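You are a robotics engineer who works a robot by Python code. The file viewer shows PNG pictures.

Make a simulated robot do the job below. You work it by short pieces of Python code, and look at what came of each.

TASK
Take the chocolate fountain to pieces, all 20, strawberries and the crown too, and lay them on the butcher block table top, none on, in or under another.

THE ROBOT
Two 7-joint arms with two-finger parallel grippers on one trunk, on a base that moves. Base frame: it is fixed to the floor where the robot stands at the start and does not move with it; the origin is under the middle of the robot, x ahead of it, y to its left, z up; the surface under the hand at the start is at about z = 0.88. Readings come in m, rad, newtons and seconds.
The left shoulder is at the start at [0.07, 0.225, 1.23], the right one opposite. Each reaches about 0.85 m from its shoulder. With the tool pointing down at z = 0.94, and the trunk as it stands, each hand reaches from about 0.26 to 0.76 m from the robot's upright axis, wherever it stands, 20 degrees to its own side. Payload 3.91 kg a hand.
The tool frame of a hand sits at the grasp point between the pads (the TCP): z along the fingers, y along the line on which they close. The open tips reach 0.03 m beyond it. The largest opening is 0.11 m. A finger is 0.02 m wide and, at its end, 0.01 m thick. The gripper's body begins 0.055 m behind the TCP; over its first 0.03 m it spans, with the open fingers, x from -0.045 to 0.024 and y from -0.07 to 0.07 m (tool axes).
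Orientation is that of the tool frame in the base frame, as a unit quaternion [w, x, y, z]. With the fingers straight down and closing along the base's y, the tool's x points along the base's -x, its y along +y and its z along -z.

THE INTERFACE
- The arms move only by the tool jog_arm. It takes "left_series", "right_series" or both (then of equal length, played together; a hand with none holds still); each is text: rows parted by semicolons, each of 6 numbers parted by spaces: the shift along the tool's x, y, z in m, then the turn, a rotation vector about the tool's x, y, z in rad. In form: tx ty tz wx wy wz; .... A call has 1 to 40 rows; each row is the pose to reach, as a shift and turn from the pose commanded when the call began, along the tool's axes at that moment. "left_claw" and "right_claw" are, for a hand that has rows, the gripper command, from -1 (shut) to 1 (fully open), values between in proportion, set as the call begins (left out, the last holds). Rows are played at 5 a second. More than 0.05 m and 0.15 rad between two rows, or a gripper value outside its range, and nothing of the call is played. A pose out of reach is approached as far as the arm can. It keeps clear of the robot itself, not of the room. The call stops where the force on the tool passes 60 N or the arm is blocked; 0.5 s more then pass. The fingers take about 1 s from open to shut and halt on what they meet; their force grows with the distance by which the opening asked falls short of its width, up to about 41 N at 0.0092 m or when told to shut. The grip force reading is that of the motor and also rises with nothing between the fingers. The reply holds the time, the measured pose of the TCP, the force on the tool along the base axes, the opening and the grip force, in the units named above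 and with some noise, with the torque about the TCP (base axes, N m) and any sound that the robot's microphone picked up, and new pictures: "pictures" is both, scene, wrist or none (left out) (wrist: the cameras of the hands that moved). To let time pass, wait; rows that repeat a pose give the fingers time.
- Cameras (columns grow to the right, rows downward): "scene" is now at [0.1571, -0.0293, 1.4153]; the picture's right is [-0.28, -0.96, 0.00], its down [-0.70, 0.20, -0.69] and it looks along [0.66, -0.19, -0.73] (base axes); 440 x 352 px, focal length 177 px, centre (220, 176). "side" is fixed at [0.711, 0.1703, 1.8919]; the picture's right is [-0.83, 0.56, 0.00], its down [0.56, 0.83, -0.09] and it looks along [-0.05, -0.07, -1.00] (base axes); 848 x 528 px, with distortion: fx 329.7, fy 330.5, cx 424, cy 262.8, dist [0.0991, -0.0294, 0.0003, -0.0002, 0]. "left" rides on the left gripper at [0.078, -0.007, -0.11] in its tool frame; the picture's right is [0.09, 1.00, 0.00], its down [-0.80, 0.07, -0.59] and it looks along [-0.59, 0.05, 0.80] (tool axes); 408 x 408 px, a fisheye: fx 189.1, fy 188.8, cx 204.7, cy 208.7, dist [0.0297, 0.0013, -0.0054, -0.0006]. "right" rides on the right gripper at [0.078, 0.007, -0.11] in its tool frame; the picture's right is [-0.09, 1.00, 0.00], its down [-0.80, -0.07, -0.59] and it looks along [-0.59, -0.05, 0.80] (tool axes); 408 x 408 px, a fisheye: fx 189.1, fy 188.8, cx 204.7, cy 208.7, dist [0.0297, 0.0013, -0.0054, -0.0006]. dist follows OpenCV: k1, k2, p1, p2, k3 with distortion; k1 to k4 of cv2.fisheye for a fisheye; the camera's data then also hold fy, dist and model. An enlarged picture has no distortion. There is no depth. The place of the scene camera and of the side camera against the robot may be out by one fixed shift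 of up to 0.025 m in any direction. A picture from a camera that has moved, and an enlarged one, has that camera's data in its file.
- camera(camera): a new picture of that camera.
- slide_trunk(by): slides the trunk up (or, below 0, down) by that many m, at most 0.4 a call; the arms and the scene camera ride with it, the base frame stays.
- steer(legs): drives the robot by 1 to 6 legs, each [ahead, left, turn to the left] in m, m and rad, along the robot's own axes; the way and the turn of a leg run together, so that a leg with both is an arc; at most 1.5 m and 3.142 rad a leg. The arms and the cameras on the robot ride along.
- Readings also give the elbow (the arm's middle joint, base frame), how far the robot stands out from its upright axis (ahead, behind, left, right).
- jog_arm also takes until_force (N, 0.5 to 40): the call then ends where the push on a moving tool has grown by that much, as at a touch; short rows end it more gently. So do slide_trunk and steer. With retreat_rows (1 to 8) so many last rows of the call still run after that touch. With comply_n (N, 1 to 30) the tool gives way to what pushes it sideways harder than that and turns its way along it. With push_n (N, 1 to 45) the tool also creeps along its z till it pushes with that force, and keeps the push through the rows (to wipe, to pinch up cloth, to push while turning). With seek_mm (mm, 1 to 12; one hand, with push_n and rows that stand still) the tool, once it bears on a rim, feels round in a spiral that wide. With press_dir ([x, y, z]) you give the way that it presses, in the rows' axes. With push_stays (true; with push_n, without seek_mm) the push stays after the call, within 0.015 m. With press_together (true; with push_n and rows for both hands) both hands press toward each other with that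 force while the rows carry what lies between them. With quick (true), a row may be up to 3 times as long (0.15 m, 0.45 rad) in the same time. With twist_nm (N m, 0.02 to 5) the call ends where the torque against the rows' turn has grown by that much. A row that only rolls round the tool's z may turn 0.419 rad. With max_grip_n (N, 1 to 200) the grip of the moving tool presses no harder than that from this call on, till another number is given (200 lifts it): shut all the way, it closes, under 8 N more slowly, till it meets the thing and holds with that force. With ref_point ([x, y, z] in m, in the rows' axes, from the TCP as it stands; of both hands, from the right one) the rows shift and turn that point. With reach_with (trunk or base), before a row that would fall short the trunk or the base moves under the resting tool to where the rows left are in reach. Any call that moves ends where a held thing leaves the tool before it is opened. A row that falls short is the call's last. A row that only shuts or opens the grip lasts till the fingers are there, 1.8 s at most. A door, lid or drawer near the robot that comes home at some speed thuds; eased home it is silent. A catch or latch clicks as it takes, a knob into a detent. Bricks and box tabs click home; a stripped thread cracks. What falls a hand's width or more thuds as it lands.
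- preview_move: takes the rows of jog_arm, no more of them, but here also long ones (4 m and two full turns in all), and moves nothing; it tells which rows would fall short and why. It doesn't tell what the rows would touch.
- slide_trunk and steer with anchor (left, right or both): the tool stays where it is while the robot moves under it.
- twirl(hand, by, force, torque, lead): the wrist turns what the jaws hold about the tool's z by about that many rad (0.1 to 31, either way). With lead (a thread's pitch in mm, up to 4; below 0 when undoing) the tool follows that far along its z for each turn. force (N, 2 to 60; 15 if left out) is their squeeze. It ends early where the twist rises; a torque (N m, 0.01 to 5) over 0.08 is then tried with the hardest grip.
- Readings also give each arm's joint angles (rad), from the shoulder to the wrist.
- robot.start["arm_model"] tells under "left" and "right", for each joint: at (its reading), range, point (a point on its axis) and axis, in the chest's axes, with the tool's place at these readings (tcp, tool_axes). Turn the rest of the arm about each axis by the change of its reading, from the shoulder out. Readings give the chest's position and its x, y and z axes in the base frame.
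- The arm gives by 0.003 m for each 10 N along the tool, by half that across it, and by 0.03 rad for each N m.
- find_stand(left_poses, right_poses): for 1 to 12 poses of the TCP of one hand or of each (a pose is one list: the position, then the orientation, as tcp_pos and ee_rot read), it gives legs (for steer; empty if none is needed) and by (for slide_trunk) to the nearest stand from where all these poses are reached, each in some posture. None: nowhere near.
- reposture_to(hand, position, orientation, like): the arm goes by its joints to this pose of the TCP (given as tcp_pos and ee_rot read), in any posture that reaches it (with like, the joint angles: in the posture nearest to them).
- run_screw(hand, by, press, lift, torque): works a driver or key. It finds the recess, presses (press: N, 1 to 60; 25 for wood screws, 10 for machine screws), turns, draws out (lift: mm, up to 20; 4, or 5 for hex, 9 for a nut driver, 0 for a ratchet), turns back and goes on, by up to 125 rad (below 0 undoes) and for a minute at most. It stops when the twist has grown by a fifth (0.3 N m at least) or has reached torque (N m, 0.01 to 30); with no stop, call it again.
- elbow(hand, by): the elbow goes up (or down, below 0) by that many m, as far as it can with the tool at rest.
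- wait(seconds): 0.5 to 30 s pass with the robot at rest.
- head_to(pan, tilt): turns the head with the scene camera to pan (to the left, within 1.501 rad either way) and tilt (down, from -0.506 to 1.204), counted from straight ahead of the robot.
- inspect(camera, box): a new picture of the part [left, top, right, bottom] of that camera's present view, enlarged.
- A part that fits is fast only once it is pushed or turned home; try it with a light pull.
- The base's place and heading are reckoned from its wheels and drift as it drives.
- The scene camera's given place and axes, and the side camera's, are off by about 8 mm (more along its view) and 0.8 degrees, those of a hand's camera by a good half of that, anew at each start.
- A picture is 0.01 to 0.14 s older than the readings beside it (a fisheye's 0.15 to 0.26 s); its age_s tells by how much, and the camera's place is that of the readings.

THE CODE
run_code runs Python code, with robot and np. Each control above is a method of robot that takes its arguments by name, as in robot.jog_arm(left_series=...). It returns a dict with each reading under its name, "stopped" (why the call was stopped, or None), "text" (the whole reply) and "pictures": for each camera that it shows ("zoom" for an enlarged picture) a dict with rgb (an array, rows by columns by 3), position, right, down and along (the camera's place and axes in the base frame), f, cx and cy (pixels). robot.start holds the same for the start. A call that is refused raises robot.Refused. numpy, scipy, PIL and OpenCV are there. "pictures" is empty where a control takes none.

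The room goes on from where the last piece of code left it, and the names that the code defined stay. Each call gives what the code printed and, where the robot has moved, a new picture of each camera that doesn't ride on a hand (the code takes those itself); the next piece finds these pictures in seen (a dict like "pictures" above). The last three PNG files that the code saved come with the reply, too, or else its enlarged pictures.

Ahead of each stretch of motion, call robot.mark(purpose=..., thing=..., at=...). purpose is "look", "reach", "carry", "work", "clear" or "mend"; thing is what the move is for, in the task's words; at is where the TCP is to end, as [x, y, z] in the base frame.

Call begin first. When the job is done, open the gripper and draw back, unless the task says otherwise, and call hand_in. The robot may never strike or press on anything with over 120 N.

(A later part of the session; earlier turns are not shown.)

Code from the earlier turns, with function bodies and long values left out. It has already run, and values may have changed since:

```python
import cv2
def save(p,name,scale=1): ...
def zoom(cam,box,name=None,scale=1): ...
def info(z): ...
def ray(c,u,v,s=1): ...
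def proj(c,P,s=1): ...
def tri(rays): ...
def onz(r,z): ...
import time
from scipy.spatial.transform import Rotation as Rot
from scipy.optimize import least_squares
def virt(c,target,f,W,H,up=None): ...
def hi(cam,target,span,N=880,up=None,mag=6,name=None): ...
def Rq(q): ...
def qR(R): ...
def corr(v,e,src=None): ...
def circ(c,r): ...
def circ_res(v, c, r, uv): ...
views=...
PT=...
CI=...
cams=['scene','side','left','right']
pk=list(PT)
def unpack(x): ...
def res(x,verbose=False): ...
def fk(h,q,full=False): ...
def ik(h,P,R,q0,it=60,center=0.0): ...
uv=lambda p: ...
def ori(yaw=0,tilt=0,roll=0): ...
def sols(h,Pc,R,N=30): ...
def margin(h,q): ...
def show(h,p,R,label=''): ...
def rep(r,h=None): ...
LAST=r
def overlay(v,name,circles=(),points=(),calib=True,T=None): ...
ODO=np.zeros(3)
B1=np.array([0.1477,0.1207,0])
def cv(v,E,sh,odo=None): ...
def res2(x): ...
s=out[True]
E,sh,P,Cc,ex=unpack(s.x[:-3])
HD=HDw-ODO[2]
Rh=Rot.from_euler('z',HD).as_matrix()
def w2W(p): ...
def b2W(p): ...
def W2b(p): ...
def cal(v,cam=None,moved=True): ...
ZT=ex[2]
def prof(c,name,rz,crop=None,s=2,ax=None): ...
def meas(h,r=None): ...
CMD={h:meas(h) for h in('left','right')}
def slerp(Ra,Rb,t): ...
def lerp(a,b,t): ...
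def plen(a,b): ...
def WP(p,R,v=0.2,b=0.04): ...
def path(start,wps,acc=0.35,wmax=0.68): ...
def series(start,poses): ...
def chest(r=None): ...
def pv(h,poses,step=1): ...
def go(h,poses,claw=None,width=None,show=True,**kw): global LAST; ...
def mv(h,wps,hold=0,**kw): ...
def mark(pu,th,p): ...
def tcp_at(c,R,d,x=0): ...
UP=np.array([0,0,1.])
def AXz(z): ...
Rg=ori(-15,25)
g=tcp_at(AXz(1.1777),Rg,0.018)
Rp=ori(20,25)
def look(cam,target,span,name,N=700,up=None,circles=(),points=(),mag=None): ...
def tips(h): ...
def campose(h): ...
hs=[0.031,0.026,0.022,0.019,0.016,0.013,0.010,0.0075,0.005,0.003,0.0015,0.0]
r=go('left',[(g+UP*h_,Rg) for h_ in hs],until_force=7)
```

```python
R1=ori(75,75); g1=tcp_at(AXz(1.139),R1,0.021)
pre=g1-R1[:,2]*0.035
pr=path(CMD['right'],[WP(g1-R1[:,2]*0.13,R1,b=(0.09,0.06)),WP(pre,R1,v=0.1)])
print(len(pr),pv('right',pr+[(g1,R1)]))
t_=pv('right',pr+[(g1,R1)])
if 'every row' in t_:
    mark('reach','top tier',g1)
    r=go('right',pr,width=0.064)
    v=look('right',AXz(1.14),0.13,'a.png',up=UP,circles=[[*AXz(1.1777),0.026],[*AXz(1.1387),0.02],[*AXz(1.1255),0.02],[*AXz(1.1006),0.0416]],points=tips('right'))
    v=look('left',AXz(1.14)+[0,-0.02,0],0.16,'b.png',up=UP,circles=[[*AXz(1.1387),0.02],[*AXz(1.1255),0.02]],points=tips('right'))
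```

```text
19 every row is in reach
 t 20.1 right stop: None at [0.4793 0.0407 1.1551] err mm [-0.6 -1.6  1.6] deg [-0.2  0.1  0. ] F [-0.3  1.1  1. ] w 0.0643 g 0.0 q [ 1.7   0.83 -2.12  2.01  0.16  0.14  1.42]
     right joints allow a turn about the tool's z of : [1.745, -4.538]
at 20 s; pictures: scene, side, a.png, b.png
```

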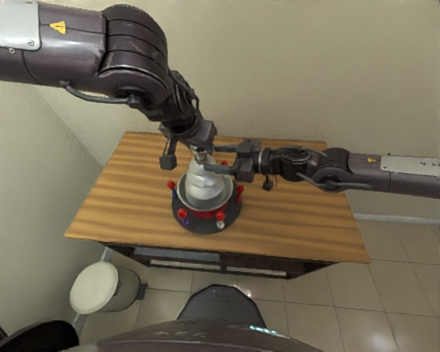

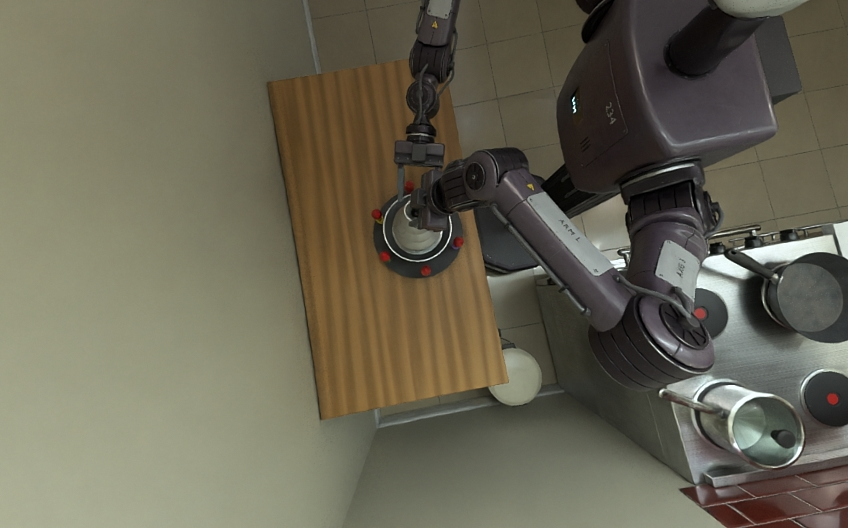

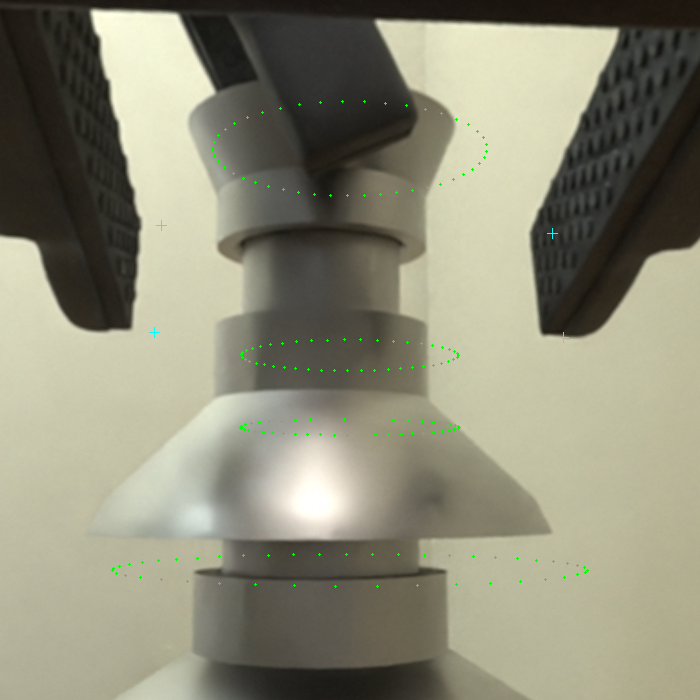

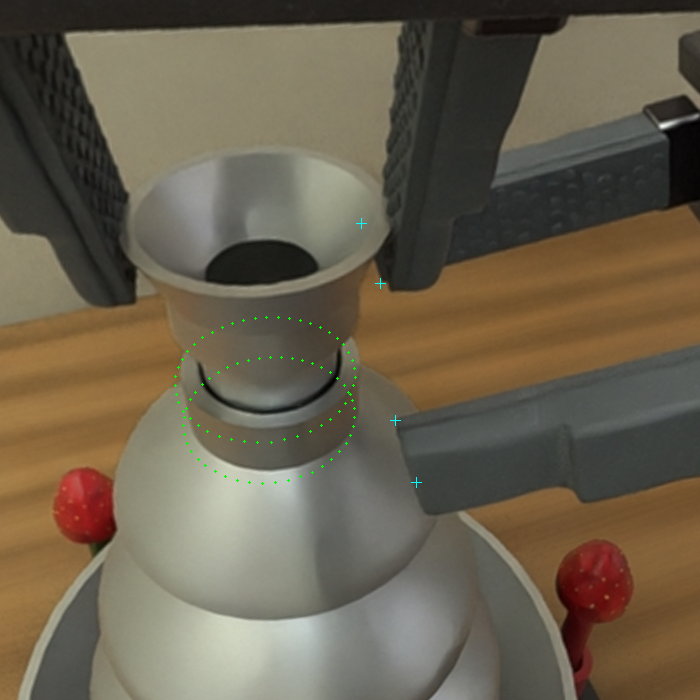

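```python
MNT={}
for h,sg in(('left',1),('right',-1)):
    rt=np.array([0.0872*sg,0.9962,0]); al=np.array([-0.5917,0.0518*sg,0.8045]); al/=np.linalg.norm(al); rt-=al*(rt@al); rt/=np.linalg.norm(rt)
    MNT[h]=(np.array([0.0784,-0.00686*sg,-0.11]),np.stack([rt,np.cross(al,rt),al],1))
def axes(c): return np.stack([c['right'],c['down'],c['along']],1)
_look=look
def look(cam,*a,**k):
    v=_look(cam,*a,**k)
    c=robot.camera(camera=cam)['pictures'][cam]; cc=cal(c,cam); M=axes(c)@axes(cc).T
    v['raw']=dict(position=c['position'],right=M@v['right'],down=M@v['down'],along=M@v['along'],f=v['f'],cx=v['cx'],cy=v['cy'],cam=cam,moved=True,src={a_:b for a_,b in c.items() if a_!='rgb'})
    v['read']={k_:LAST[k_] for k_ in LAST if k_.startswith(('left_','right_'))}
    return v
def grid(v,name,step=50):
    im=v['rgb'].copy(); N=im.shape[0]
    for i in range(0,N,step):
        for j in range(0,N,step): cv2.circle(im,(i,j),1,(0,255,255) if i%100==0 and j%100==0 else (255,0,255),-1)
    save(im,name)
Vr=look('right',AXz(1.14),0.13,'a.png',N=1000,up=UP)
Vl=look('left',AXz(1.14)+[0,-0.02,0],0.15,'b.png',N=1000,up=UP)
Vs=look('scene',AXz(1.14)+[0,-0.02,0],0.15,'c.png',N=1000,up=UP)
```

```text
at 20 s; pictures: a.png, b.png, c.png
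```

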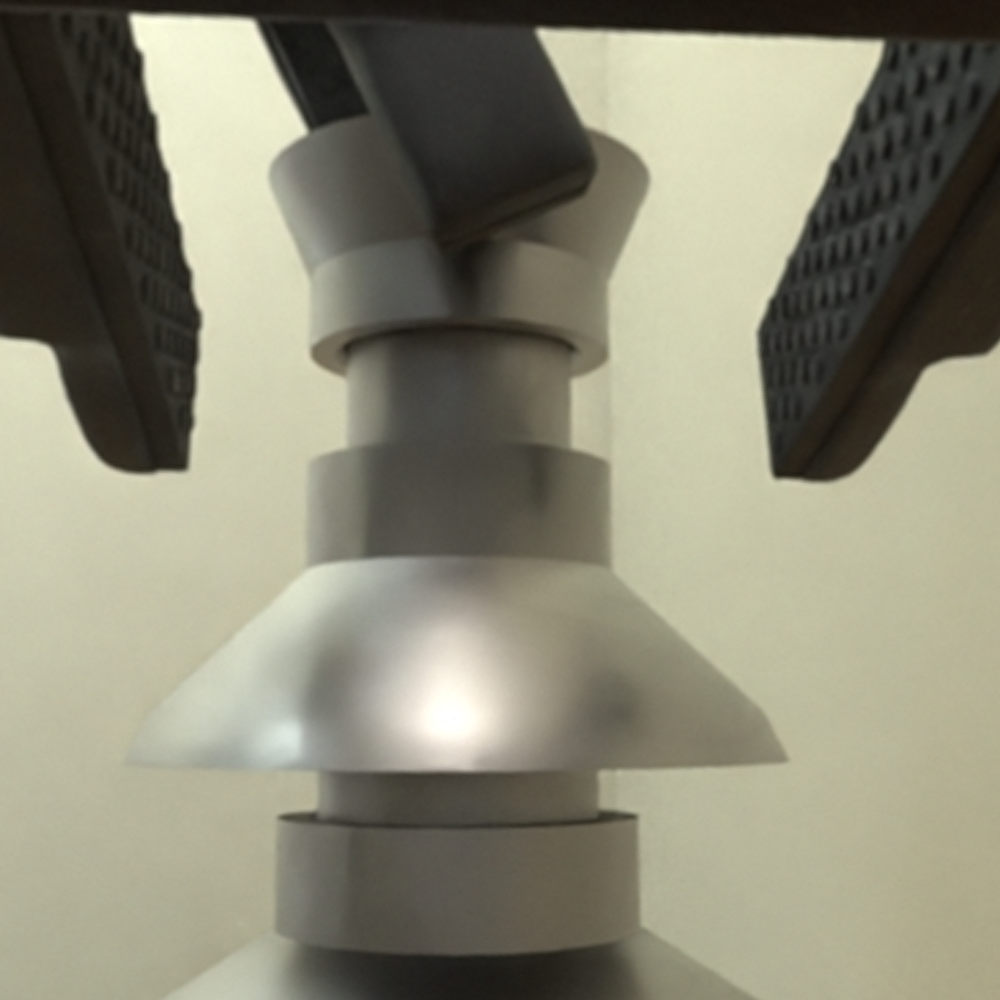

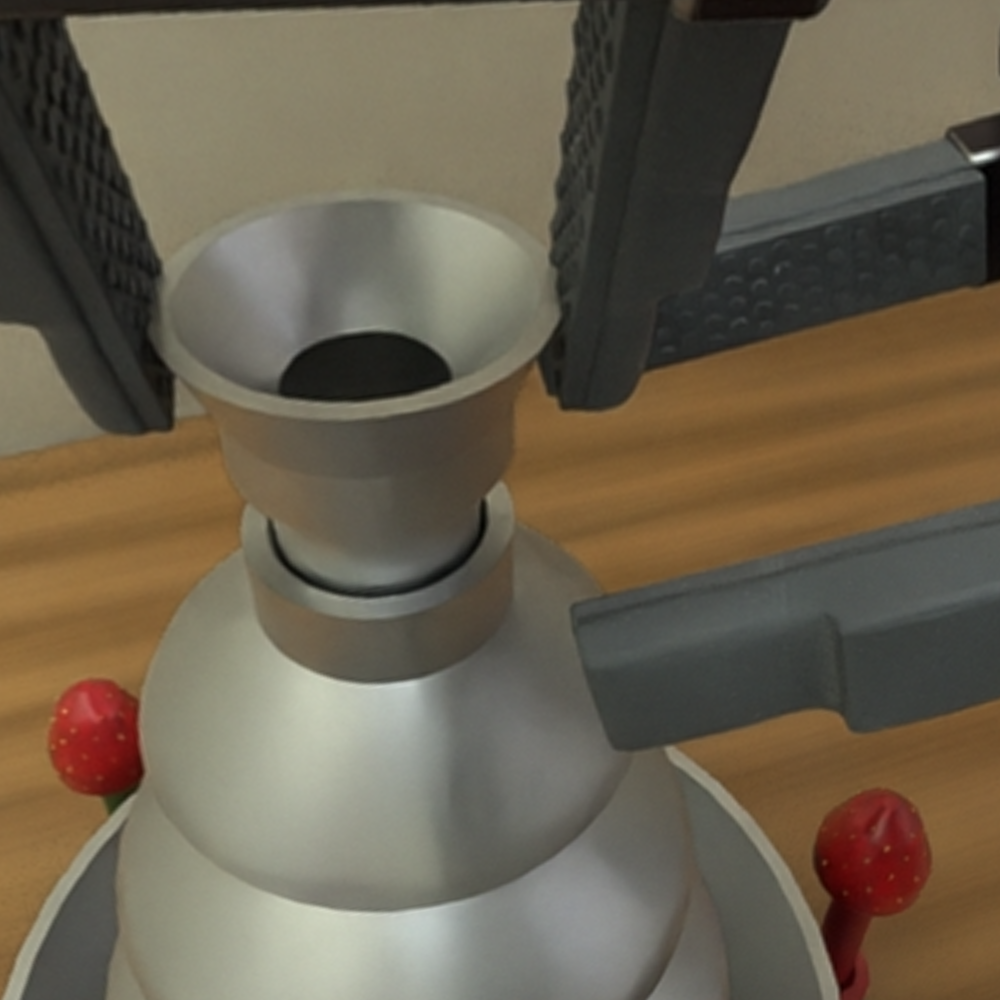

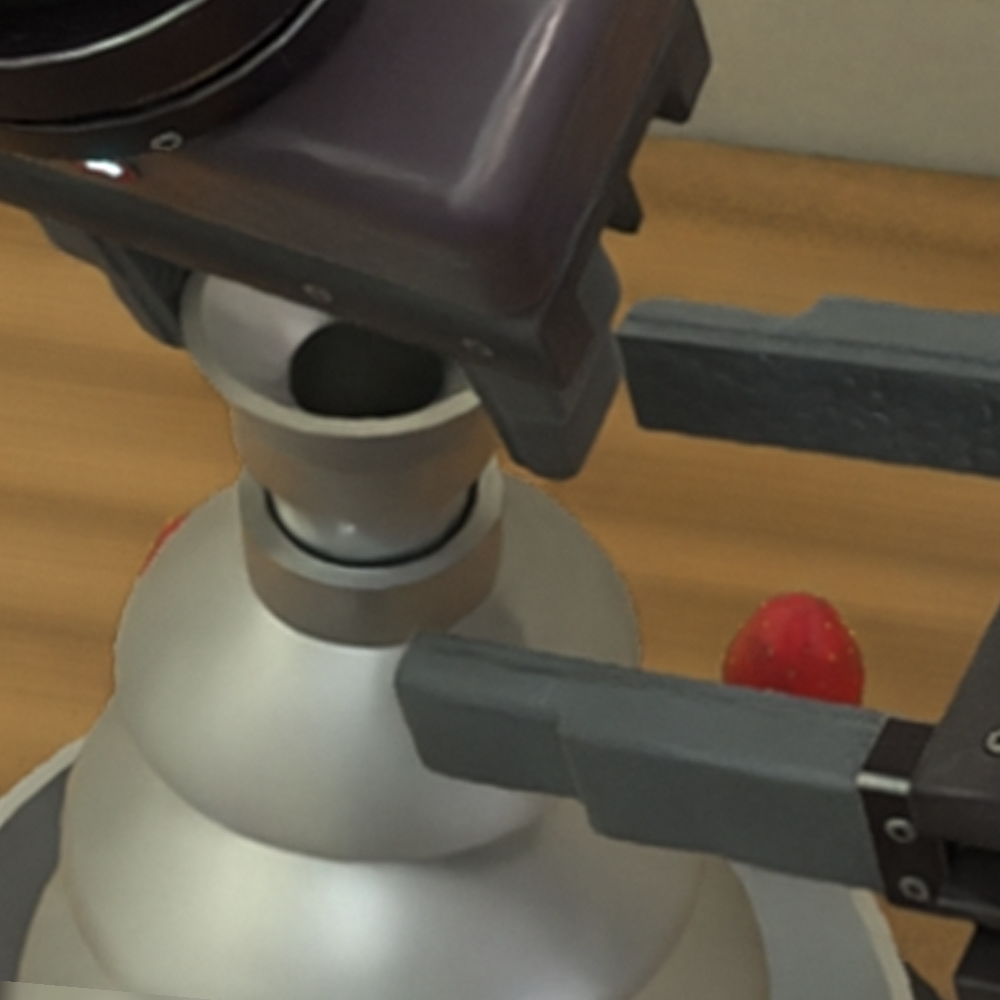

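```python
views.update(right2=Vr['raw'],left2=Vl['raw'],scene2=Vs['raw'])
TH2=np.linspace(0,2*np.pi,241); CS=np.stack([np.cos(TH2),np.sin(TH2),0*TH2],1)
def cres(v,c,r,uv):
    q=proj(v,np.array(c)+r*CS); a=q[:-1]; d=q[1:]-a; u=np.array(uv,float)[:,None]-a
    t=np.clip((u*d).sum(2)/(d*d).sum(1),0,1); e=u-t[...,None]*d; D=np.linalg.norm(e,axis=2); i=D.argmin(1); k=np.arange(len(i))
    return D[k,i]*np.sign(e[k,i,0]*d[i,1]-e[k,i,1]*d[i,0])
CI2={k:dict(v[2]) for k,v in CI.items()}
CI2['crown'].update(right2=[(269,176),(650,178)],left2=[(155,305),(562,303),(358,189),(358,419)],scene2=[(180,310),(365,436)])
CI2['col1top'].update(right2=[(308,465),(610,466),(459,441)],left2=[(241,530),(514,525),(378,619)],scene2=[(238,495),(503,500),(370,589)])
CI2['col1bot'].update(right2=[(307,568),(610,569),(459,557)],left2=[(385,683)],scene2=[(372,647)])
CI2['t1'].update(right2=[(125,762),(789,762),(457,771)],left2=[(140,715),(390,912)],scene2=[(116,660),(640,655),(378,862)])
CI2['crownbot']=dict(right2=[(311,354),(609,356),(460,316)])
CI2['col2top']=dict(right2=[(276,818),(638,818),(457,827)])
CI2['col2bot']=dict(right2=[(275,929),(640,929),(457,955)],scene=[(492,400)])
PT['bG']['left2']=(97,740); PT['bR']['left2']=(872,855)
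ck2=list(CI2); hv=[k for k in views if views[k]['cam']!='side' and k!='scene0']
FING=[('left','left',(1,-.055),(398,629)),('left','left',(-1,-.055),(328,566)),('right','right',(1,.055),(695,771)),('right','right',(-1,.055),(787,712)),
('right2','right2',(1,-.03215),(188,469)),('right2','right2',(-1,-.03215),(201,322)),('right2','right2',(1,.03215),(775,477)),('right2','right2',(-1,.03215),(757,331)),
('left2','left2',(1,-.0248),(173,429)),('left2','left2',(1,.0248),(560,408)),('left2','right2',(-1,.03215),(572,604)),
('scene2','right2',(-1,-.03215),(616,332)),('scene2','right2',(1,-.03215),(638,428)),('scene2','right2',(-1,.03215),(423,630))]
def toolof(c,h):
    R=axes(c)@MNT[h][1].T; return np.array(c['position'])-R@MNT[h][0],R
def up3(x):
    E={c:x[6*i:6*i+6] for i,c in enumerate(cams)}; sh=x[24:27]; i=27
    P={k:x[i+3*j:i+3*j+3] for j,k in enumerate(pk)}; i+=3*len(pk)
    C={k:x[i+4*j:i+4*j+4] for j,k in enumerate(ck2)}; i+=4*len(ck2)
    Nn={k:x[i+6*j:i+6*j+6] for j,k in enumerate(hv)}; i+=6*len(hv)
    return E,sh,P,C,Nn,x[i:]
def res3(x,verbose=False):
    E,sh,P,C,Nn,ex=up3(x); ODO[:]=ex[7:10]; r=[]; VV={}; TT={}
    for k,v in views.items():
        Ek=dict(E); nz=Nn.get('scene' if k=='scene0' else k,np.zeros(6)); Ek[v['cam']]=E[v['cam']]+nz
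        VV[k]=cv(v,Ek,sh)
        if v['cam'] in MNT:
            Ek[v['cam']]=nz; TT[k]=toolof(cv(dict(v['src'],cam=v['cam'],moved=v.get('moved')),Ek,sh),v['cam'])
    for c in cams:
        s=(0.005,0.008) if c in('scene','side') else (0.003,0.005)
        r+=list(E[c][:3]/s[0])+list(E[c][3:]/s[1])
    for k in hv: r+=list(Nn[k][:3]/0.0008)+list(Nn[k][3:]/0.002)
    r+=list(sh/0.012)+[ex[7]/0.004,ex[8]/0.004,ex[9]/0.01]+list(ex[10:13]/0.001)
    for k,o in PT.items():
        for vn,uv in o.items(): r+=list((proj(VV[vn],P[k])[0]-uv)/(0.8 if vn[-1]=='0' else 2.5))
    for k,o in CI2.items():
        for vn,uv in o.items():
            d=cres(VV[vn],C[k][:3]+(ex[10:13] if vn[-1]=='2' else 0),C[k][3],uv); r+=list(d/(2.0 if vn[-1]=='2' else 1.5))
            if verbose and vn[-1]=='2': print(k,vn,np.round(d,1))
        r+=list((C[k][:2]-ex[:2])/0.0004)
    for k in('cFL','cFR','cNL','cNR'): r.append((P[k][2]-ex[2])/0.0005)
    r+=[(ex[2]-0.88)/0.006,(C['plate'][2]-ex[2]-0.008)/0.004,(C['plate'][2]-C['redbot'][2])/0.0005]
    for k in 'WPBYRG': r.append((P['b'+k][2]-ex[3])/0.0005)
    for k in 'WPYR': r.append((P['s'+k][2]-ex[4])/0.0003)
    w,zt=ex[5:7]; r+=[(w-0.01)/0.001,(zt-0.03)/0.001]
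    for vn,tn,(sx,y),uv in FING:
        d=proj(VV[vn],TT[tn][0]+TT[tn][1]@[sx*w,y,zt])[0]-uv; r+=list(d/4.)
        if verbose: print('finger',vn,tn,np.round(d,1))
    return np.array(r)
Cn=dict(Cc); Cn['crownbot']=np.r_[ex[:2],1.154,0.02]; Cn['col2top']=np.r_[ex[:2],1.094,0.023]; Cn['col2bot']=np.r_[ex[:2],1.081,0.023]
x0=np.r_[s.x[:27+3*len(pk)],np.concatenate([Cn[k] for k in ck2]),np.zeros(6*len(hv)),ex[:7],s.x[-3:],0,0,0]
t=time.time(); s3=least_squares(res3,x0,x_scale=0.003,loss='soft_l1',max_nfev=40); print(time.time()-t,s3.cost)
res3(s3.x,True); E3,sh3,P3,C3,N3,ex3=up3(s3.x); print(E3,sh3,ex3,sep='\n')
for k in N3: print(k,N3[k])
print({k:np.round(C3[k][2:],4) for k in C3})
```

```text
56.19024848937988 803.4659757698969
crown right2 [-0.4 -0.4]
crown left2 [ 8.1  2.9 -1.4  0.9]
crown scene2 [ 0.  -0.1]
col1top right2 [0.  0.3 0.4]
col1top left2 [ 0.2  0.2 -0. ]
col1top scene2 [-0.3  0.1 -0.4]
col1bot right2 [ 1.1  0.2 -2. ]
col1bot left2 [-1.]
col1bot scene2 [-0.5]
t1 right2 [-0.4 -1.2  1.1]
t1 left2 [-0.  -0.9]
t1 scene2 [0.5 1.  0.2]
crownbot right2 [-0.1  0.1  0. ]
col2top right2 [ 0.3 -0.3  0.1]
col2bot right2 [-0.2 -0.1 -0.4]
finger left left [-2.8  4.7]
finger left left [-0.6  4.9]
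finger right right [4.3 3.7]
finger right right [1.3 2.7]
finger right2 right2 [568.3   3.3]
finger right2 right2 [540.4   6. ]
finger right2 right2 [-583.2  -10.5]
finger right2 right2 [-554.5  -12.5]
finger left2 left2 [384.7 -18. ]
finger left2 left2 [-368.1   22.1]
finger left2 right2 [ 1.7 -3. ]
finger scene2 right2 [-5.   5.1]
finger scene2 right2 [-0.4  2.5]
finger scene2 right2 [-0.3 -2.6]
{'scene': array([ 0.0049, -0.0026,  0.0065,  0.0047, -0.0031,  0.0032]), 'side': array([-0.0027,  0.0065, -0.0087, -0.0022, -0.003 , -0.0063]), 'left': array([ 0.0009,  0.0002, -0.0094, -0.003 , -0.001 , -0.0042]), 'right': array([ 0.0024,  0.0036, -0.0059, -0.005 , -0.0011,  0.0008])}
[0.0033 0.005  0.0197]
[ 0.6376  0.0158  0.877   0.9784  0.9141  0.0096  0.0307  0.0006 -0.0003
 -0.0035 -0.0002 -0.0005 -0.0001]
scene [ 0.0008 -0.     -0.0001  0.0004  0.0008  0.0003]
left [-0.      0.0002 -0.0002 -0.0006 -0.0007  0.0003]
right [ 0.0007 -0.0002  0.0002 -0.0002 -0.0005 -0.0007]
scene1 [-0.0003  0.      0.0002 -0.0001 -0.0004 -0.0002]
left1 [-0.001   0.001   0.     -0.0013  0.0001 -0.0003]
right1 [ 0.0004  0.0001 -0.0002  0.0001  0.0013  0.0002]
right2 [ 0.0004 -0.0006  0.0001  0.0002  0.0007 -0.0006]
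left2 [-0.0012 -0.0002 -0.0001  0.0007 -0.0014 -0.0007]
scene2 [-0.0002 -0.0001  0.     -0.     -0.0006  0.0001]
{'crown': array([1.1819, 0.0263]), 'col1top': array([1.1424, 0.0203]), 'col1bot': array([1.1286, 0.0201]), 't1': array([1.1039, 0.0422]), 't2': array([1.0587, 0.0553]), 't3': array([1.008 , 0.0682]), 'bowl': array([0.9859, 0.0989]), 'floor': array([0.9562, 0.0744]), 'redbot': array([0.8898, 0.0855]), 'plate': array([0.8898, 0.1409]), 'crownbot': array([1.158 , 0.0202]), 'col2top': array([1.0971, 0.0243]), 'col2bot': array([1.083 , 0.0233])}
at 20 s; pictures: none, as the robot has not moved
```

```python
FING=[(a,b,(c[0],-c[1]) if (a==b and a[-1]=='2') else c,d) for a,b,c,d in FING]
s3=least_squares(res3,s3.x,x_scale=0.003,loss='soft_l1',max_nfev=30); print(s3.cost)
res3(s3.x,True); E3,sh3,P3,C3,N3,ex3=up3(s3.x); print(E3,sh3,ex3,sep='\n')
for k in N3: print(k,N3[k])
print({k:np.round(C3[k][2:],4) for k in C3})
CAL={c:E3[c].copy() for c in cams}; SH=sh3.copy(); ODO[:]=ex3[7:10]
Ow=B1+[ODO[0],ODO[1],0]; Rw=Rot.from_euler('z',HD+ODO[2]).as_matrix()
AXW=w2W([ex3[0],ex3[1],0]); ZT=ex3[2]; BER={k:w2W(P3['b'+k]) for k in 'WPBGYR'}; print(AXW,ZT,BER)
def true_tool(h,vn):
    Ek=dict(CAL); Ek[h]=N3[vn]; v=views[vn]; p,R=toolof(cv(dict(v['src'],cam=h,moved=True),Ek,SH),h); return w2W(p),Rw.T@R
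for h in('left','right'): print(h,true_tool(h,h+'2')[0],meas(h)[0],CMD[h][0])
```

```text
49.07937407251629
crown right2 [-1.7 -3.1]
crown left2 [ 8.9  3.  -0.6  0.4]
crown scene2 [ 0.4 -0.1]
col1top right2 [-0.6 -0.9  0.2]
col1top left2 [-0.1 -0.1  0.5]
col1top scene2 [-0.6 -0.6  0. ]
col1bot right2 [ 0.7 -0.1 -1.6]
col1bot left2 [-0.8]
col1bot scene2 [-0.3]
t1 right2 [0.4 0.1 2.4]
t1 left2 [ 0.2 -0.4]
t1 scene2 [0.6 0.4 0. ]
crownbot right2 [-0.  0. -0.]
col2top right2 [ 0.1 -0.2  0. ]
col2bot right2 [ 0.2 -0.1  0.1]
finger left left [-3.9  3.6]
finger left left [-2.1  3.3]
finger right right [1.3 2.2]
finger right right [-0.8  1.1]
finger right2 right2 [ 4.2 -0.3]
finger right2 right2 [ 2.3 -2.5]
finger right2 right2 [-5.4 -1.2]
finger right2 right2 [-2.6 -0.7]
finger left2 left2 [ 4.8 -0.5]
finger left2 left2 [-7.5  1.2]
finger left2 right2 [ 2.1 -2. ]
finger scene2 right2 [-1.7  4.3]
finger scene2 right2 [2.6 1.1]
finger scene2 right2 [ 1.1 -1.7]
{'scene': array([ 0.0037, -0.0039,  0.0074,  0.0051, -0.0034,  0.0026]), 'side': array([-0.0005,  0.005 , -0.0046, -0.0019, -0.003 , -0.0073]), 'left': array([-0.0003, -0.0003, -0.0063, -0.003 , -0.0013, -0.0046]), 'right': array([ 0.0029,  0.0037, -0.0027, -0.005 ,  0.0003, -0.001 ])}
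[0.0055 0.0037 0.0159]
[ 0.6377  0.0154  0.8791  0.9793  0.9157  0.0095  0.0299  0.0002  0.0004
 -0.0032 -0.0006 -0.0002  0.0004]
scene [ 0.0005 -0.0002 -0.0002  0.0007  0.0003  0.0003]
left [-0.0005  0.0004 -0.0006 -0.0006 -0.0013  0.    ]
right [ 0.0014 -0.0001  0.     -0.0001 -0.0002 -0.0004]
scene1 [-0.0002  0.0001  0.0003 -0.0002 -0.0001 -0.0002]
left1 [-0.0013  0.0004 -0.     -0.001   0.     -0.0004]
right1 [ 0.0009 -0.0003 -0.0002  0.0007  0.0021  0.0004]
right2 [-0.0007 -0.0015  0.      0.0002 -0.0006 -0.0003]
left2 [-0.0007 -0.0003 -0.0005  0.0007 -0.001  -0.0006]
scene2 [-0.0001 -0.     -0.     -0.0002 -0.0004  0.0001]
{'crown': array([1.1809, 0.026 ]), 'col1top': array([1.1415, 0.02  ]), 'col1bot': array([1.128 , 0.0198]), 't1': array([1.1038, 0.0418]), 't2': array([1.0589, 0.0548]), 't3': array([1.0086, 0.0676]), 'bowl': array([0.9867, 0.098 ]), 'floor': array([0.9574, 0.0737]), 'redbot': array([0.8916, 0.0846]), 'plate': array([0.8915, 0.1396]), 'crownbot': array([1.1568, 0.0198]), 'col2top': array([1.0972, 0.0238]), 'col2bot': array([1.0834, 0.0228])}
[0.492  0.0948 0.    ] 0.8791460884147586 {'W': array([0.385 , 0.0317, 0.9791]), 'P': array([0.3836, 0.1559, 0.9793]), 'B': array([0.4907, 0.2187, 0.9793]), 'G': array([0.5989, 0.1586, 0.9794]), 'Y': array([0.5999, 0.0341, 0.9793]), 'R': array([ 0.4932, -0.0297,  0.9792])}
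left [0.484  0.0967 1.1949] [0.4852 0.097  1.1957] [0.4866 0.0965 1.194 ]
right [0.4783 0.0399 1.1536] [0.4793 0.0407 1.1551] [0.48   0.0422 1.1535]
at 20 s; pictures: none, as the robot has not moved
```

```python
ZZ={k:C3[k][2] for k in C3}
g1=tcp_at(AXz(1.1408)+[-0.0005,0,0],R1,0.021)+[0.0015,0.002,0]
r=mv('right',[WP(g1,R1,v=0.05)])
def ctool(h):
    c=robot.camera(camera=h)['pictures'][h]; p,R=toolof(c,h); return b2W(p),Rh.T@R
def tips(h):
    p,R=ctool(h); w=LAST[h+'_width']/2+0.0005
    return [p+R@[x,y,0.03] for x in(-.0095,.0095) for y in(-w,w)]
v=look('right',AXz(1.14),0.11,'a.png',up=UP,circles=[[*AXz(ZZ[k]),C3[k][3]] for k in('crownbot','col1top','col1bot','t1')],points=tips('right'))
v=look('left',AXz(1.14),0.11,'b.png',up=UP,circles=[[*AXz(ZZ[k]),C3[k][3]] for k in('col1top','col1bot')],points=tips('right'))
```

```text
t 21.5 right stop: None at [0.485  0.0764 1.146 ] err mm [-2.8 -0.8 -0.2] deg [-0.3  0.1 -0.2] F [0.3 0.6 0. ] w 0.0643 g 0.0 q [ 1.65  0.72 -2.07  1.94  0.16  0.09  1.44]
     right joints allow a turn about the tool's z of : [1.745, -4.712]
at 21 s; pictures: scene, side, a.png, b.png
```

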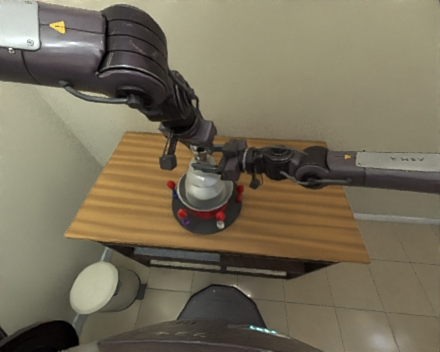

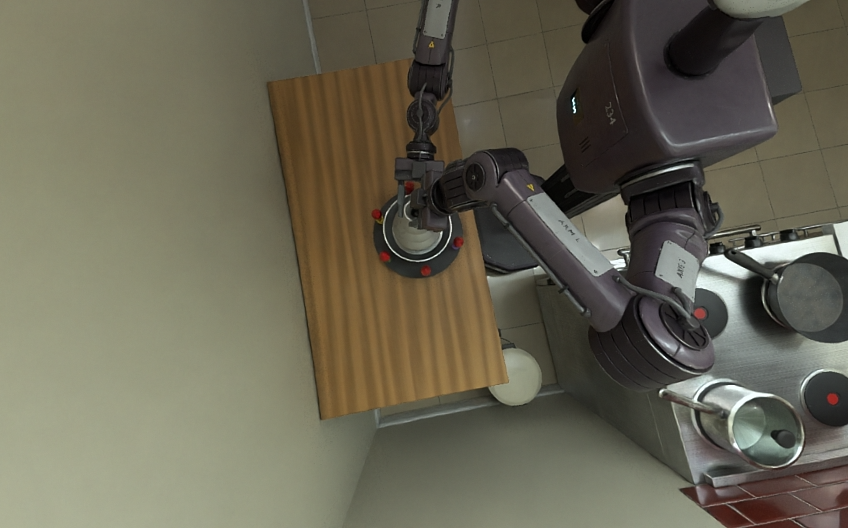

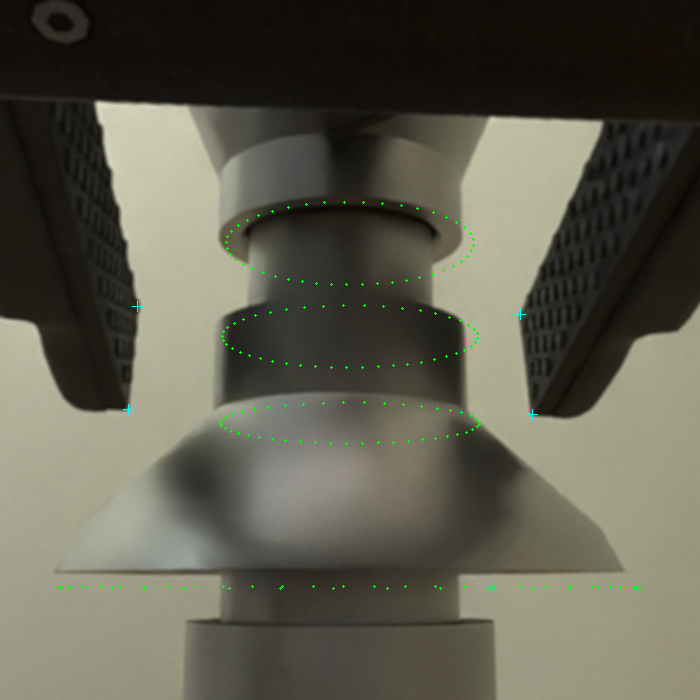

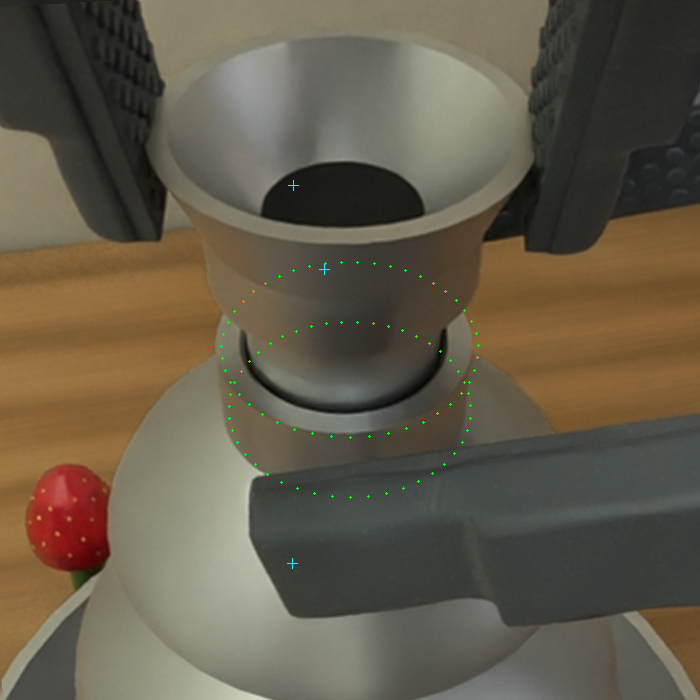

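```python
g1b=g1-R1[:,1]*0.0015+UP*0.0005
r=go('right',[(g1b,R1)]*2+[(g1b,R1)]*5,claw=-1,max_grip_n=35)
print(r['left_ft_force'],r['left_ft_torque'],r['right_ft_torque'])
if 0.036<r['right_width']<0.042:
    mark('work','crown',g+UP*0.024)
    r=go('left',[(g+UP*h_,Rg) for h_ in np.arange(0.0,0.0241,0.002)],claw=-1,max_grip_n=30,until_force=16)
    print(r['text'])
v=look('right',AXz(1.15),0.11,'a.png',up=UP,circles=[[*AXz(ZZ[k]),C3[k][3]] for k in('crownbot','col1top','col1bot','t1')])
```

```text
t 22.9 right stop: None at [0.4867 0.076  1.1471] err mm [-2.5 -0.8  0.4] deg [-0.3  0.1  0.1] F [0.1 0.4 0. ] w 0.038 g 31.3 q [ 1.65  0.72 -2.07  1.94  0.16  0.09  1.44]
     left_mean force : [-0.19, -0.07, -4.05]
     right_mean force : [0.16, -0.06, -0.12]
     right joints allow a turn about the tool's z of : [1.745, -4.712]
[-0.5, -0.8, -4.3] [-0.01, 0.04, 0.0] [-0.02, 0.04, 0.01]
 t 25.9 left stop: None at [0.4845 0.0964 1.2198] err mm [-2.1 -0.1  1.8] deg [-0.1 -0.2 -0. ] F [-0.3  0.5 -0.6] w 0.0492 g 23.1 q [ 2.4   0.59 -2.07  2.07 -1.07  0.18  2.79]
     left joints allow a turn about the tool's z of : [5.934, -0.175]
     heard : pop
time_s: 25.9
left_tcp_pos: [0.6315, 0.021, 1.2198]
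left_ee_rot: [0.206, 0.317, 0.923, -0.071]
left_ft_force: [-0.1, 0.6, -0.6]
left_ft_torque: [0.05, -0.02, -0.01]
left_width: 0.0492
left_finger_force: 23.1
left_joint angles: [2.4, 0.586, -2.066, 2.072, -1.07, 0.176, 2.786]
left_elbow: [0.5242, 0.3736, 1.5207]
right_tcp_pos: [0.6255, 0.0015, 1.1472]
right_ee_rot: [0.545, -0.35, 0.714, 0.267]
right_ft_force: [-0.1, 0.1, 0.7]
right_ft_torque: [0.02, 0.0, 0.03]
right_width: 0.038
right_finger_force: 32.1
right_joint angles: [1.648, 0.716, -2.068, 1.937, 0.162, 0.089, 1.438]
right_elbow: [0.2715, -0.3697, 1.3422]
left joints allow a turn about the tool's z of: [5.934, -0.175]
trunk travel left (down, up): [-0.825, 0.115]
robot x, y, heading: [0.1477, 0.1207, -0.397]
stands out: [0.532, 0.265, 0.451, 0.484]
chest position: [0.1497, 0.1231, 1.3344]
chest axes: [[0.9221, -0.387, -0.0042], [0.387, 0.9221, 0.0], [0.0039, -0.0016, 1.0]]
head pan, tilt: [0.082, 0.949]
heard: pop
at 26 s; pictures: scene, side, a.png
```

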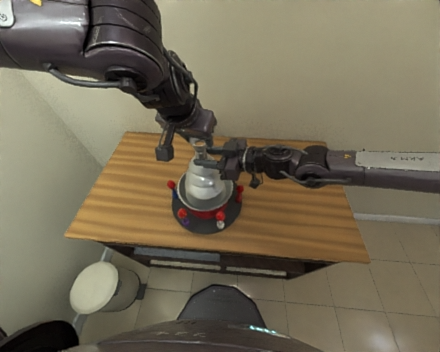

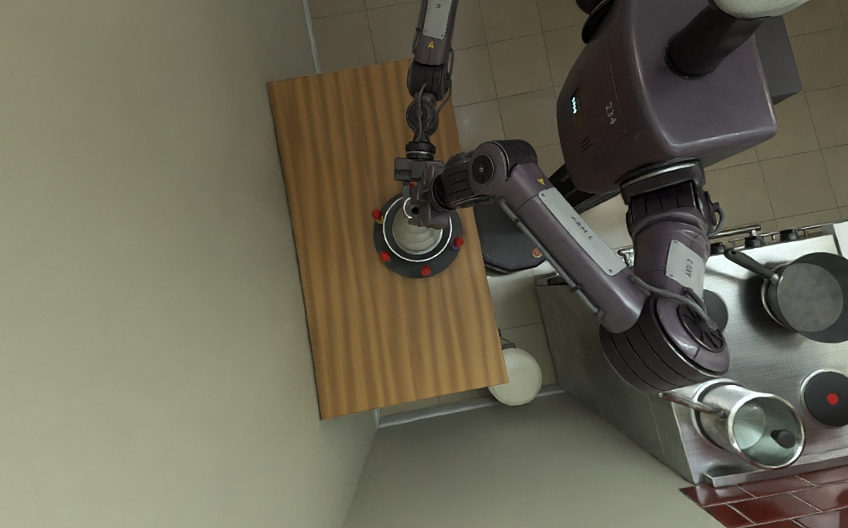

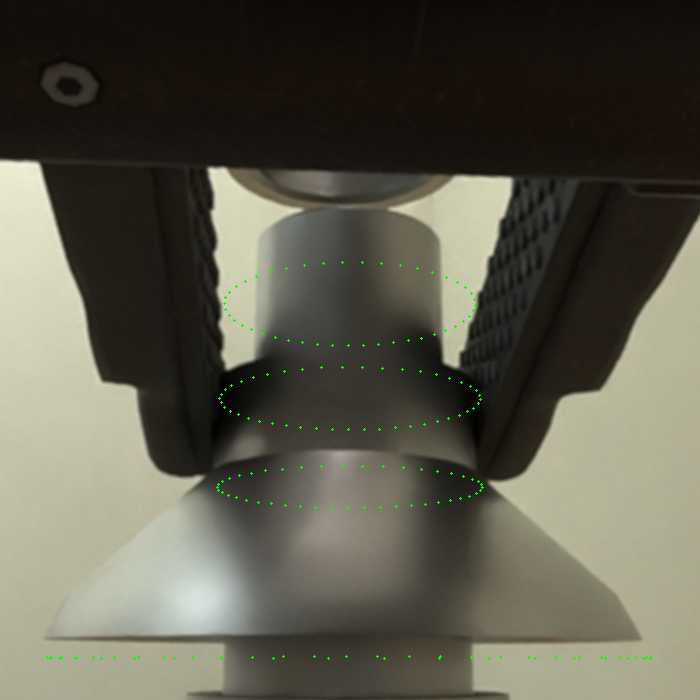

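```python
def touch(h,depth=0.008,step=0.001,f=2.0,**kw):
    p,R=CMD[h]
    return go(h,[(p-UP*d,R) for d in np.arange(step,depth+1e-6,step)],until_force=f,**kw)
pl=tcp_at([0.66,0.50,0],Rp,0.018); pl[2]=ZT+0.0375
mark('carry','crown',pl)
p2=path(CMD['left'],[WP(CMD['left'][0]+[0.02,0.12,0.03],ori(-3,25),b=0.1),WP(pl+UP*0.08,Rp,b=(0.1,0.05)),WP(pl+UP*0.005,Rp,v=0.08)])
t_=pv('left',p2); print(t_)
if 'every row' in t_:
    r=go('left',p2)
    v=look('left',[0.66,0.50,ZT+0.015],0.11,'a.png',up=UP,circles=[[0.66,0.50,ZT,0.02]],points=tips('left'))
    r=touch('left',0.009,0.0012)
    v=look('left',[0.66,0.50,ZT+0.015],0.11,'b.png',up=UP,circles=[[0.66,0.50,ZT,0.02]],points=tips('left'))
```

```text
every row is in reach
 t 30.2 left stop: None at [0.6491 0.4985 0.9227] err mm [-3.7  1.1  1.1] deg [-0.2 -0.   0. ] F [ 0.3 -0.2 -1.1] w 0.0492 g 23.0 q [ 1.48  0.79 -2.15  0.86 -0.63  0.1   2.2 ]
     left joints allow a turn about the tool's z of : [5.411, -5.585]
 t 32.0 left stop: stopped in row 6 (left hand): the force on the tool changed by as much as was asked; the commanded pose now lies on the row's line, as far along as the tool got at [0.6502 0.4983 0.9174] err mm [-2.7  0.9  4.2] deg [-0.2 -0.  -0.1] F [ 0.1 -0.4 -0.4] w 0.0492 g 22.1 q [ 1.46  0.78 -2.15  0.85 -0.62  0.11  2.2 ]
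     left joints allow a turn about the tool's z of : [5.411, -5.585]
     stopped in row 6 (left hand) : the force on the tool changed by as much as was asked; the commanded pose now lies on the row's line, as far along as the tool got
at 32 s; pictures: scene, side, a.png, b.png
```

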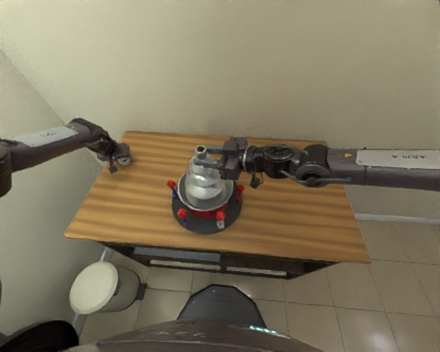

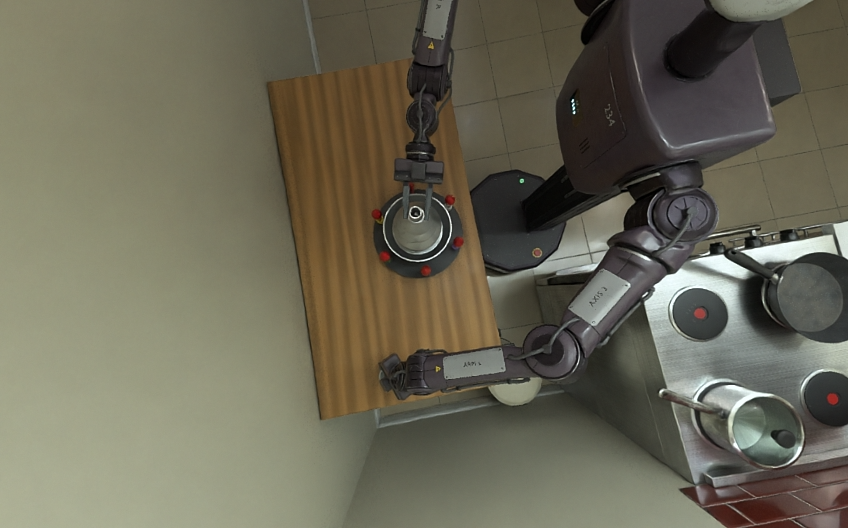

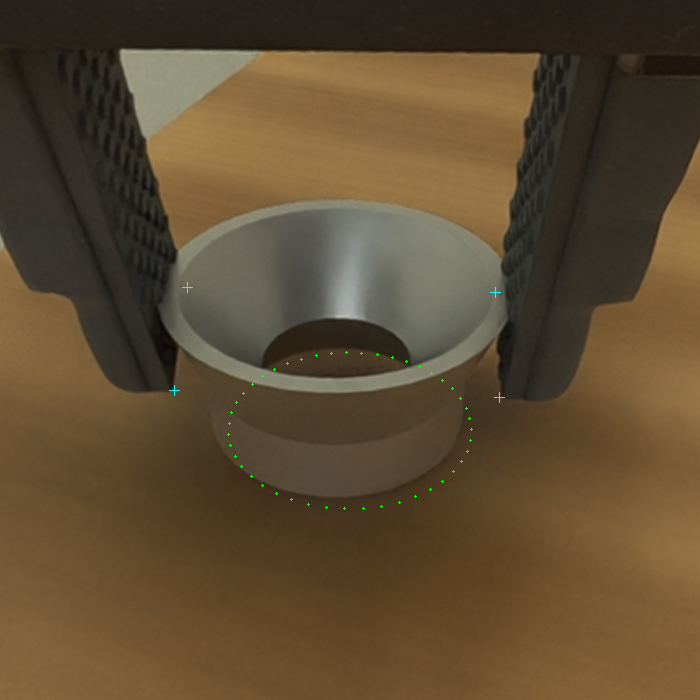

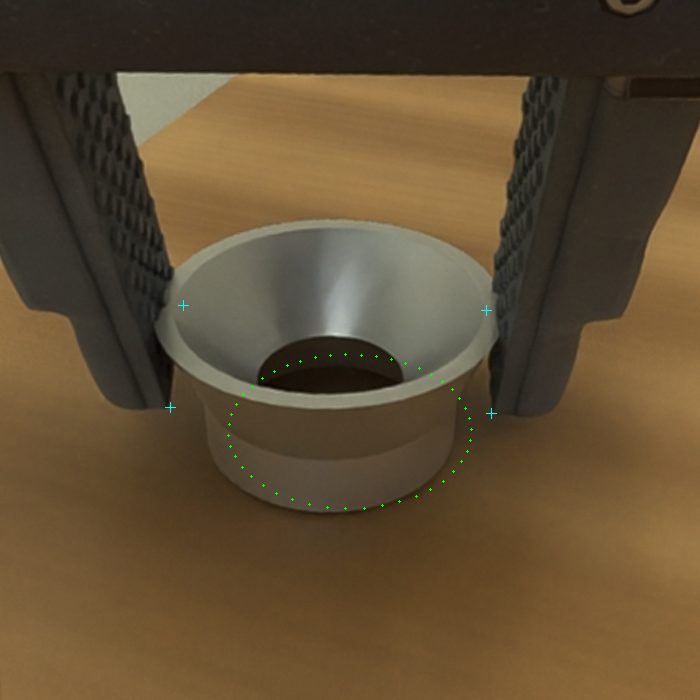

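```python
def upd(h,target,k=0.6):
    m=meas(h); CMD[h]=(target[0]+k*(m[0]-target[0]),slerp(target[1],m[1],0.4))
def report(h,r,target):
    m=meas(h)
    print(' t',r['time_s'],h,'STOP '+r['stopped'][:95] if r['stopped'] else 'ok','at',np.round(m[0],4),'err',np.round((m[0]-target[0])*1000,1),'deg',np.round(np.degrees(Rot.from_matrix(m[1]@target[1].T).as_rotvec()),1),'F',np.round(Rh.T@r[h+'_ft_force'],1),'w',r[h+'_width'],'g',r[h+'_finger_force'],'q',np.round(r[h+'_joint angles'],2))
def go2(P_,W_={},**kw):
    """P_: hand->poses, W_: hand->opening in m"""
    global LAST
    N=max(len(p) for p in P_.values()); P_={h:list(p)+[p[-1]]*(N-len(p)) for h,p in P_.items()}
    for i in range(0,N,40):
        a={}
        for h,p in P_.items():
            a[h+'_series']=series(CMD[h],p[i:i+40])
            if i==0 and W_.get(h) is not None: a[h+'_claw']=float(np.clip(W_[h]/0.055-1,-1,1))
        r=robot.jog_arm(**a,**kw); LAST=r
        bad=r['stopped'] or any('short' in k for k in r)
        for h,p in P_.items():
            tg=p[i:i+40][-1]; report(h,r,tg)
            if bad: CMD[h]=meas(h)
            elif all(plen(CMD[h],x)<1e-6 for x in p): pass
            else: upd(h,tg)
        for k in r:
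            if k not in robot.start and k!='pictures' and 'allow a turn' not in k and not k.startswith('stopped'): print('    ',k,':',r[k])
        if bad: break
    return r
def go(h,poses,claw=None,width=None,**kw):
    if claw is not None: width=(claw+1)*0.055
    return go2({h:poses},{h:width},**kw)
def release(h,width,wps,thing,hold=3):
    mark('clear',thing,wps[-1]['p'])
    return go(h,[CMD[h]]*hold+path(CMD[h],wps),width=width)
CMD['right']=meas('right')
p,R=CMD['left']
r=release('left',0.075,[WP(p+UP*0.04-R[:,2]*0.05,R,v=0.12)],'crown')
def collar_grasp(R,zb,past=0.003,lift=0.0015):
    fw=R[:,2].copy(); fw[2]=0; fw/=np.linalg.norm(fw)
    return AXz(zb+lift)+fw*past-R@[0.0095,0,0.03]
R1b=ori(70,50); g2=collar_grasp(R1b,ZZ['col1bot']+0.001)+[-0.0005,0,0]
mark('reach','top tier',g2)
r=go('right',[CMD['right']]*2+path(CMD['right'],[WP(g2,R1b,v=0.08)]),width=0.056)
v=look('right',AXz(1.135),0.11,'a.png',up=UP,circles=[[*AXz(ZZ[k]),C3[k][3]] for k in('col1top','col1bot','t1')],points=tips('right'))
v=look('scene',AXz(1.135),0.13,'b.png',up=UP,circles=[[*AXz(ZZ[k]),C3[k][3]] for k in('col1top','col1bot','t1')],points=tips('right'))
```

```text
t 35.0 left ok at [0.6297 0.4906 1.0018] err [-0.6 -0.6 -0.9] deg [-0.  -0.   0.1] F [-0.1 -0.4  0.4] w 0.0752 g 0.1 q [ 1.74  0.96 -2.17  1.16 -0.81  0.02  2.2 ]
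 t 38.0 right ok at [0.4858 0.0822 1.1559] err [-0.9  0.4 -1.2] deg [-0.1 -0.2  0.2] F [ 0.9 -0.6  0.1] w 0.0557 g 0.1 q [ 1.96  0.55 -2.04  1.96 -0.35  0.02  1.82]
at 38 s; pictures: scene, side, a.png, b.png
```

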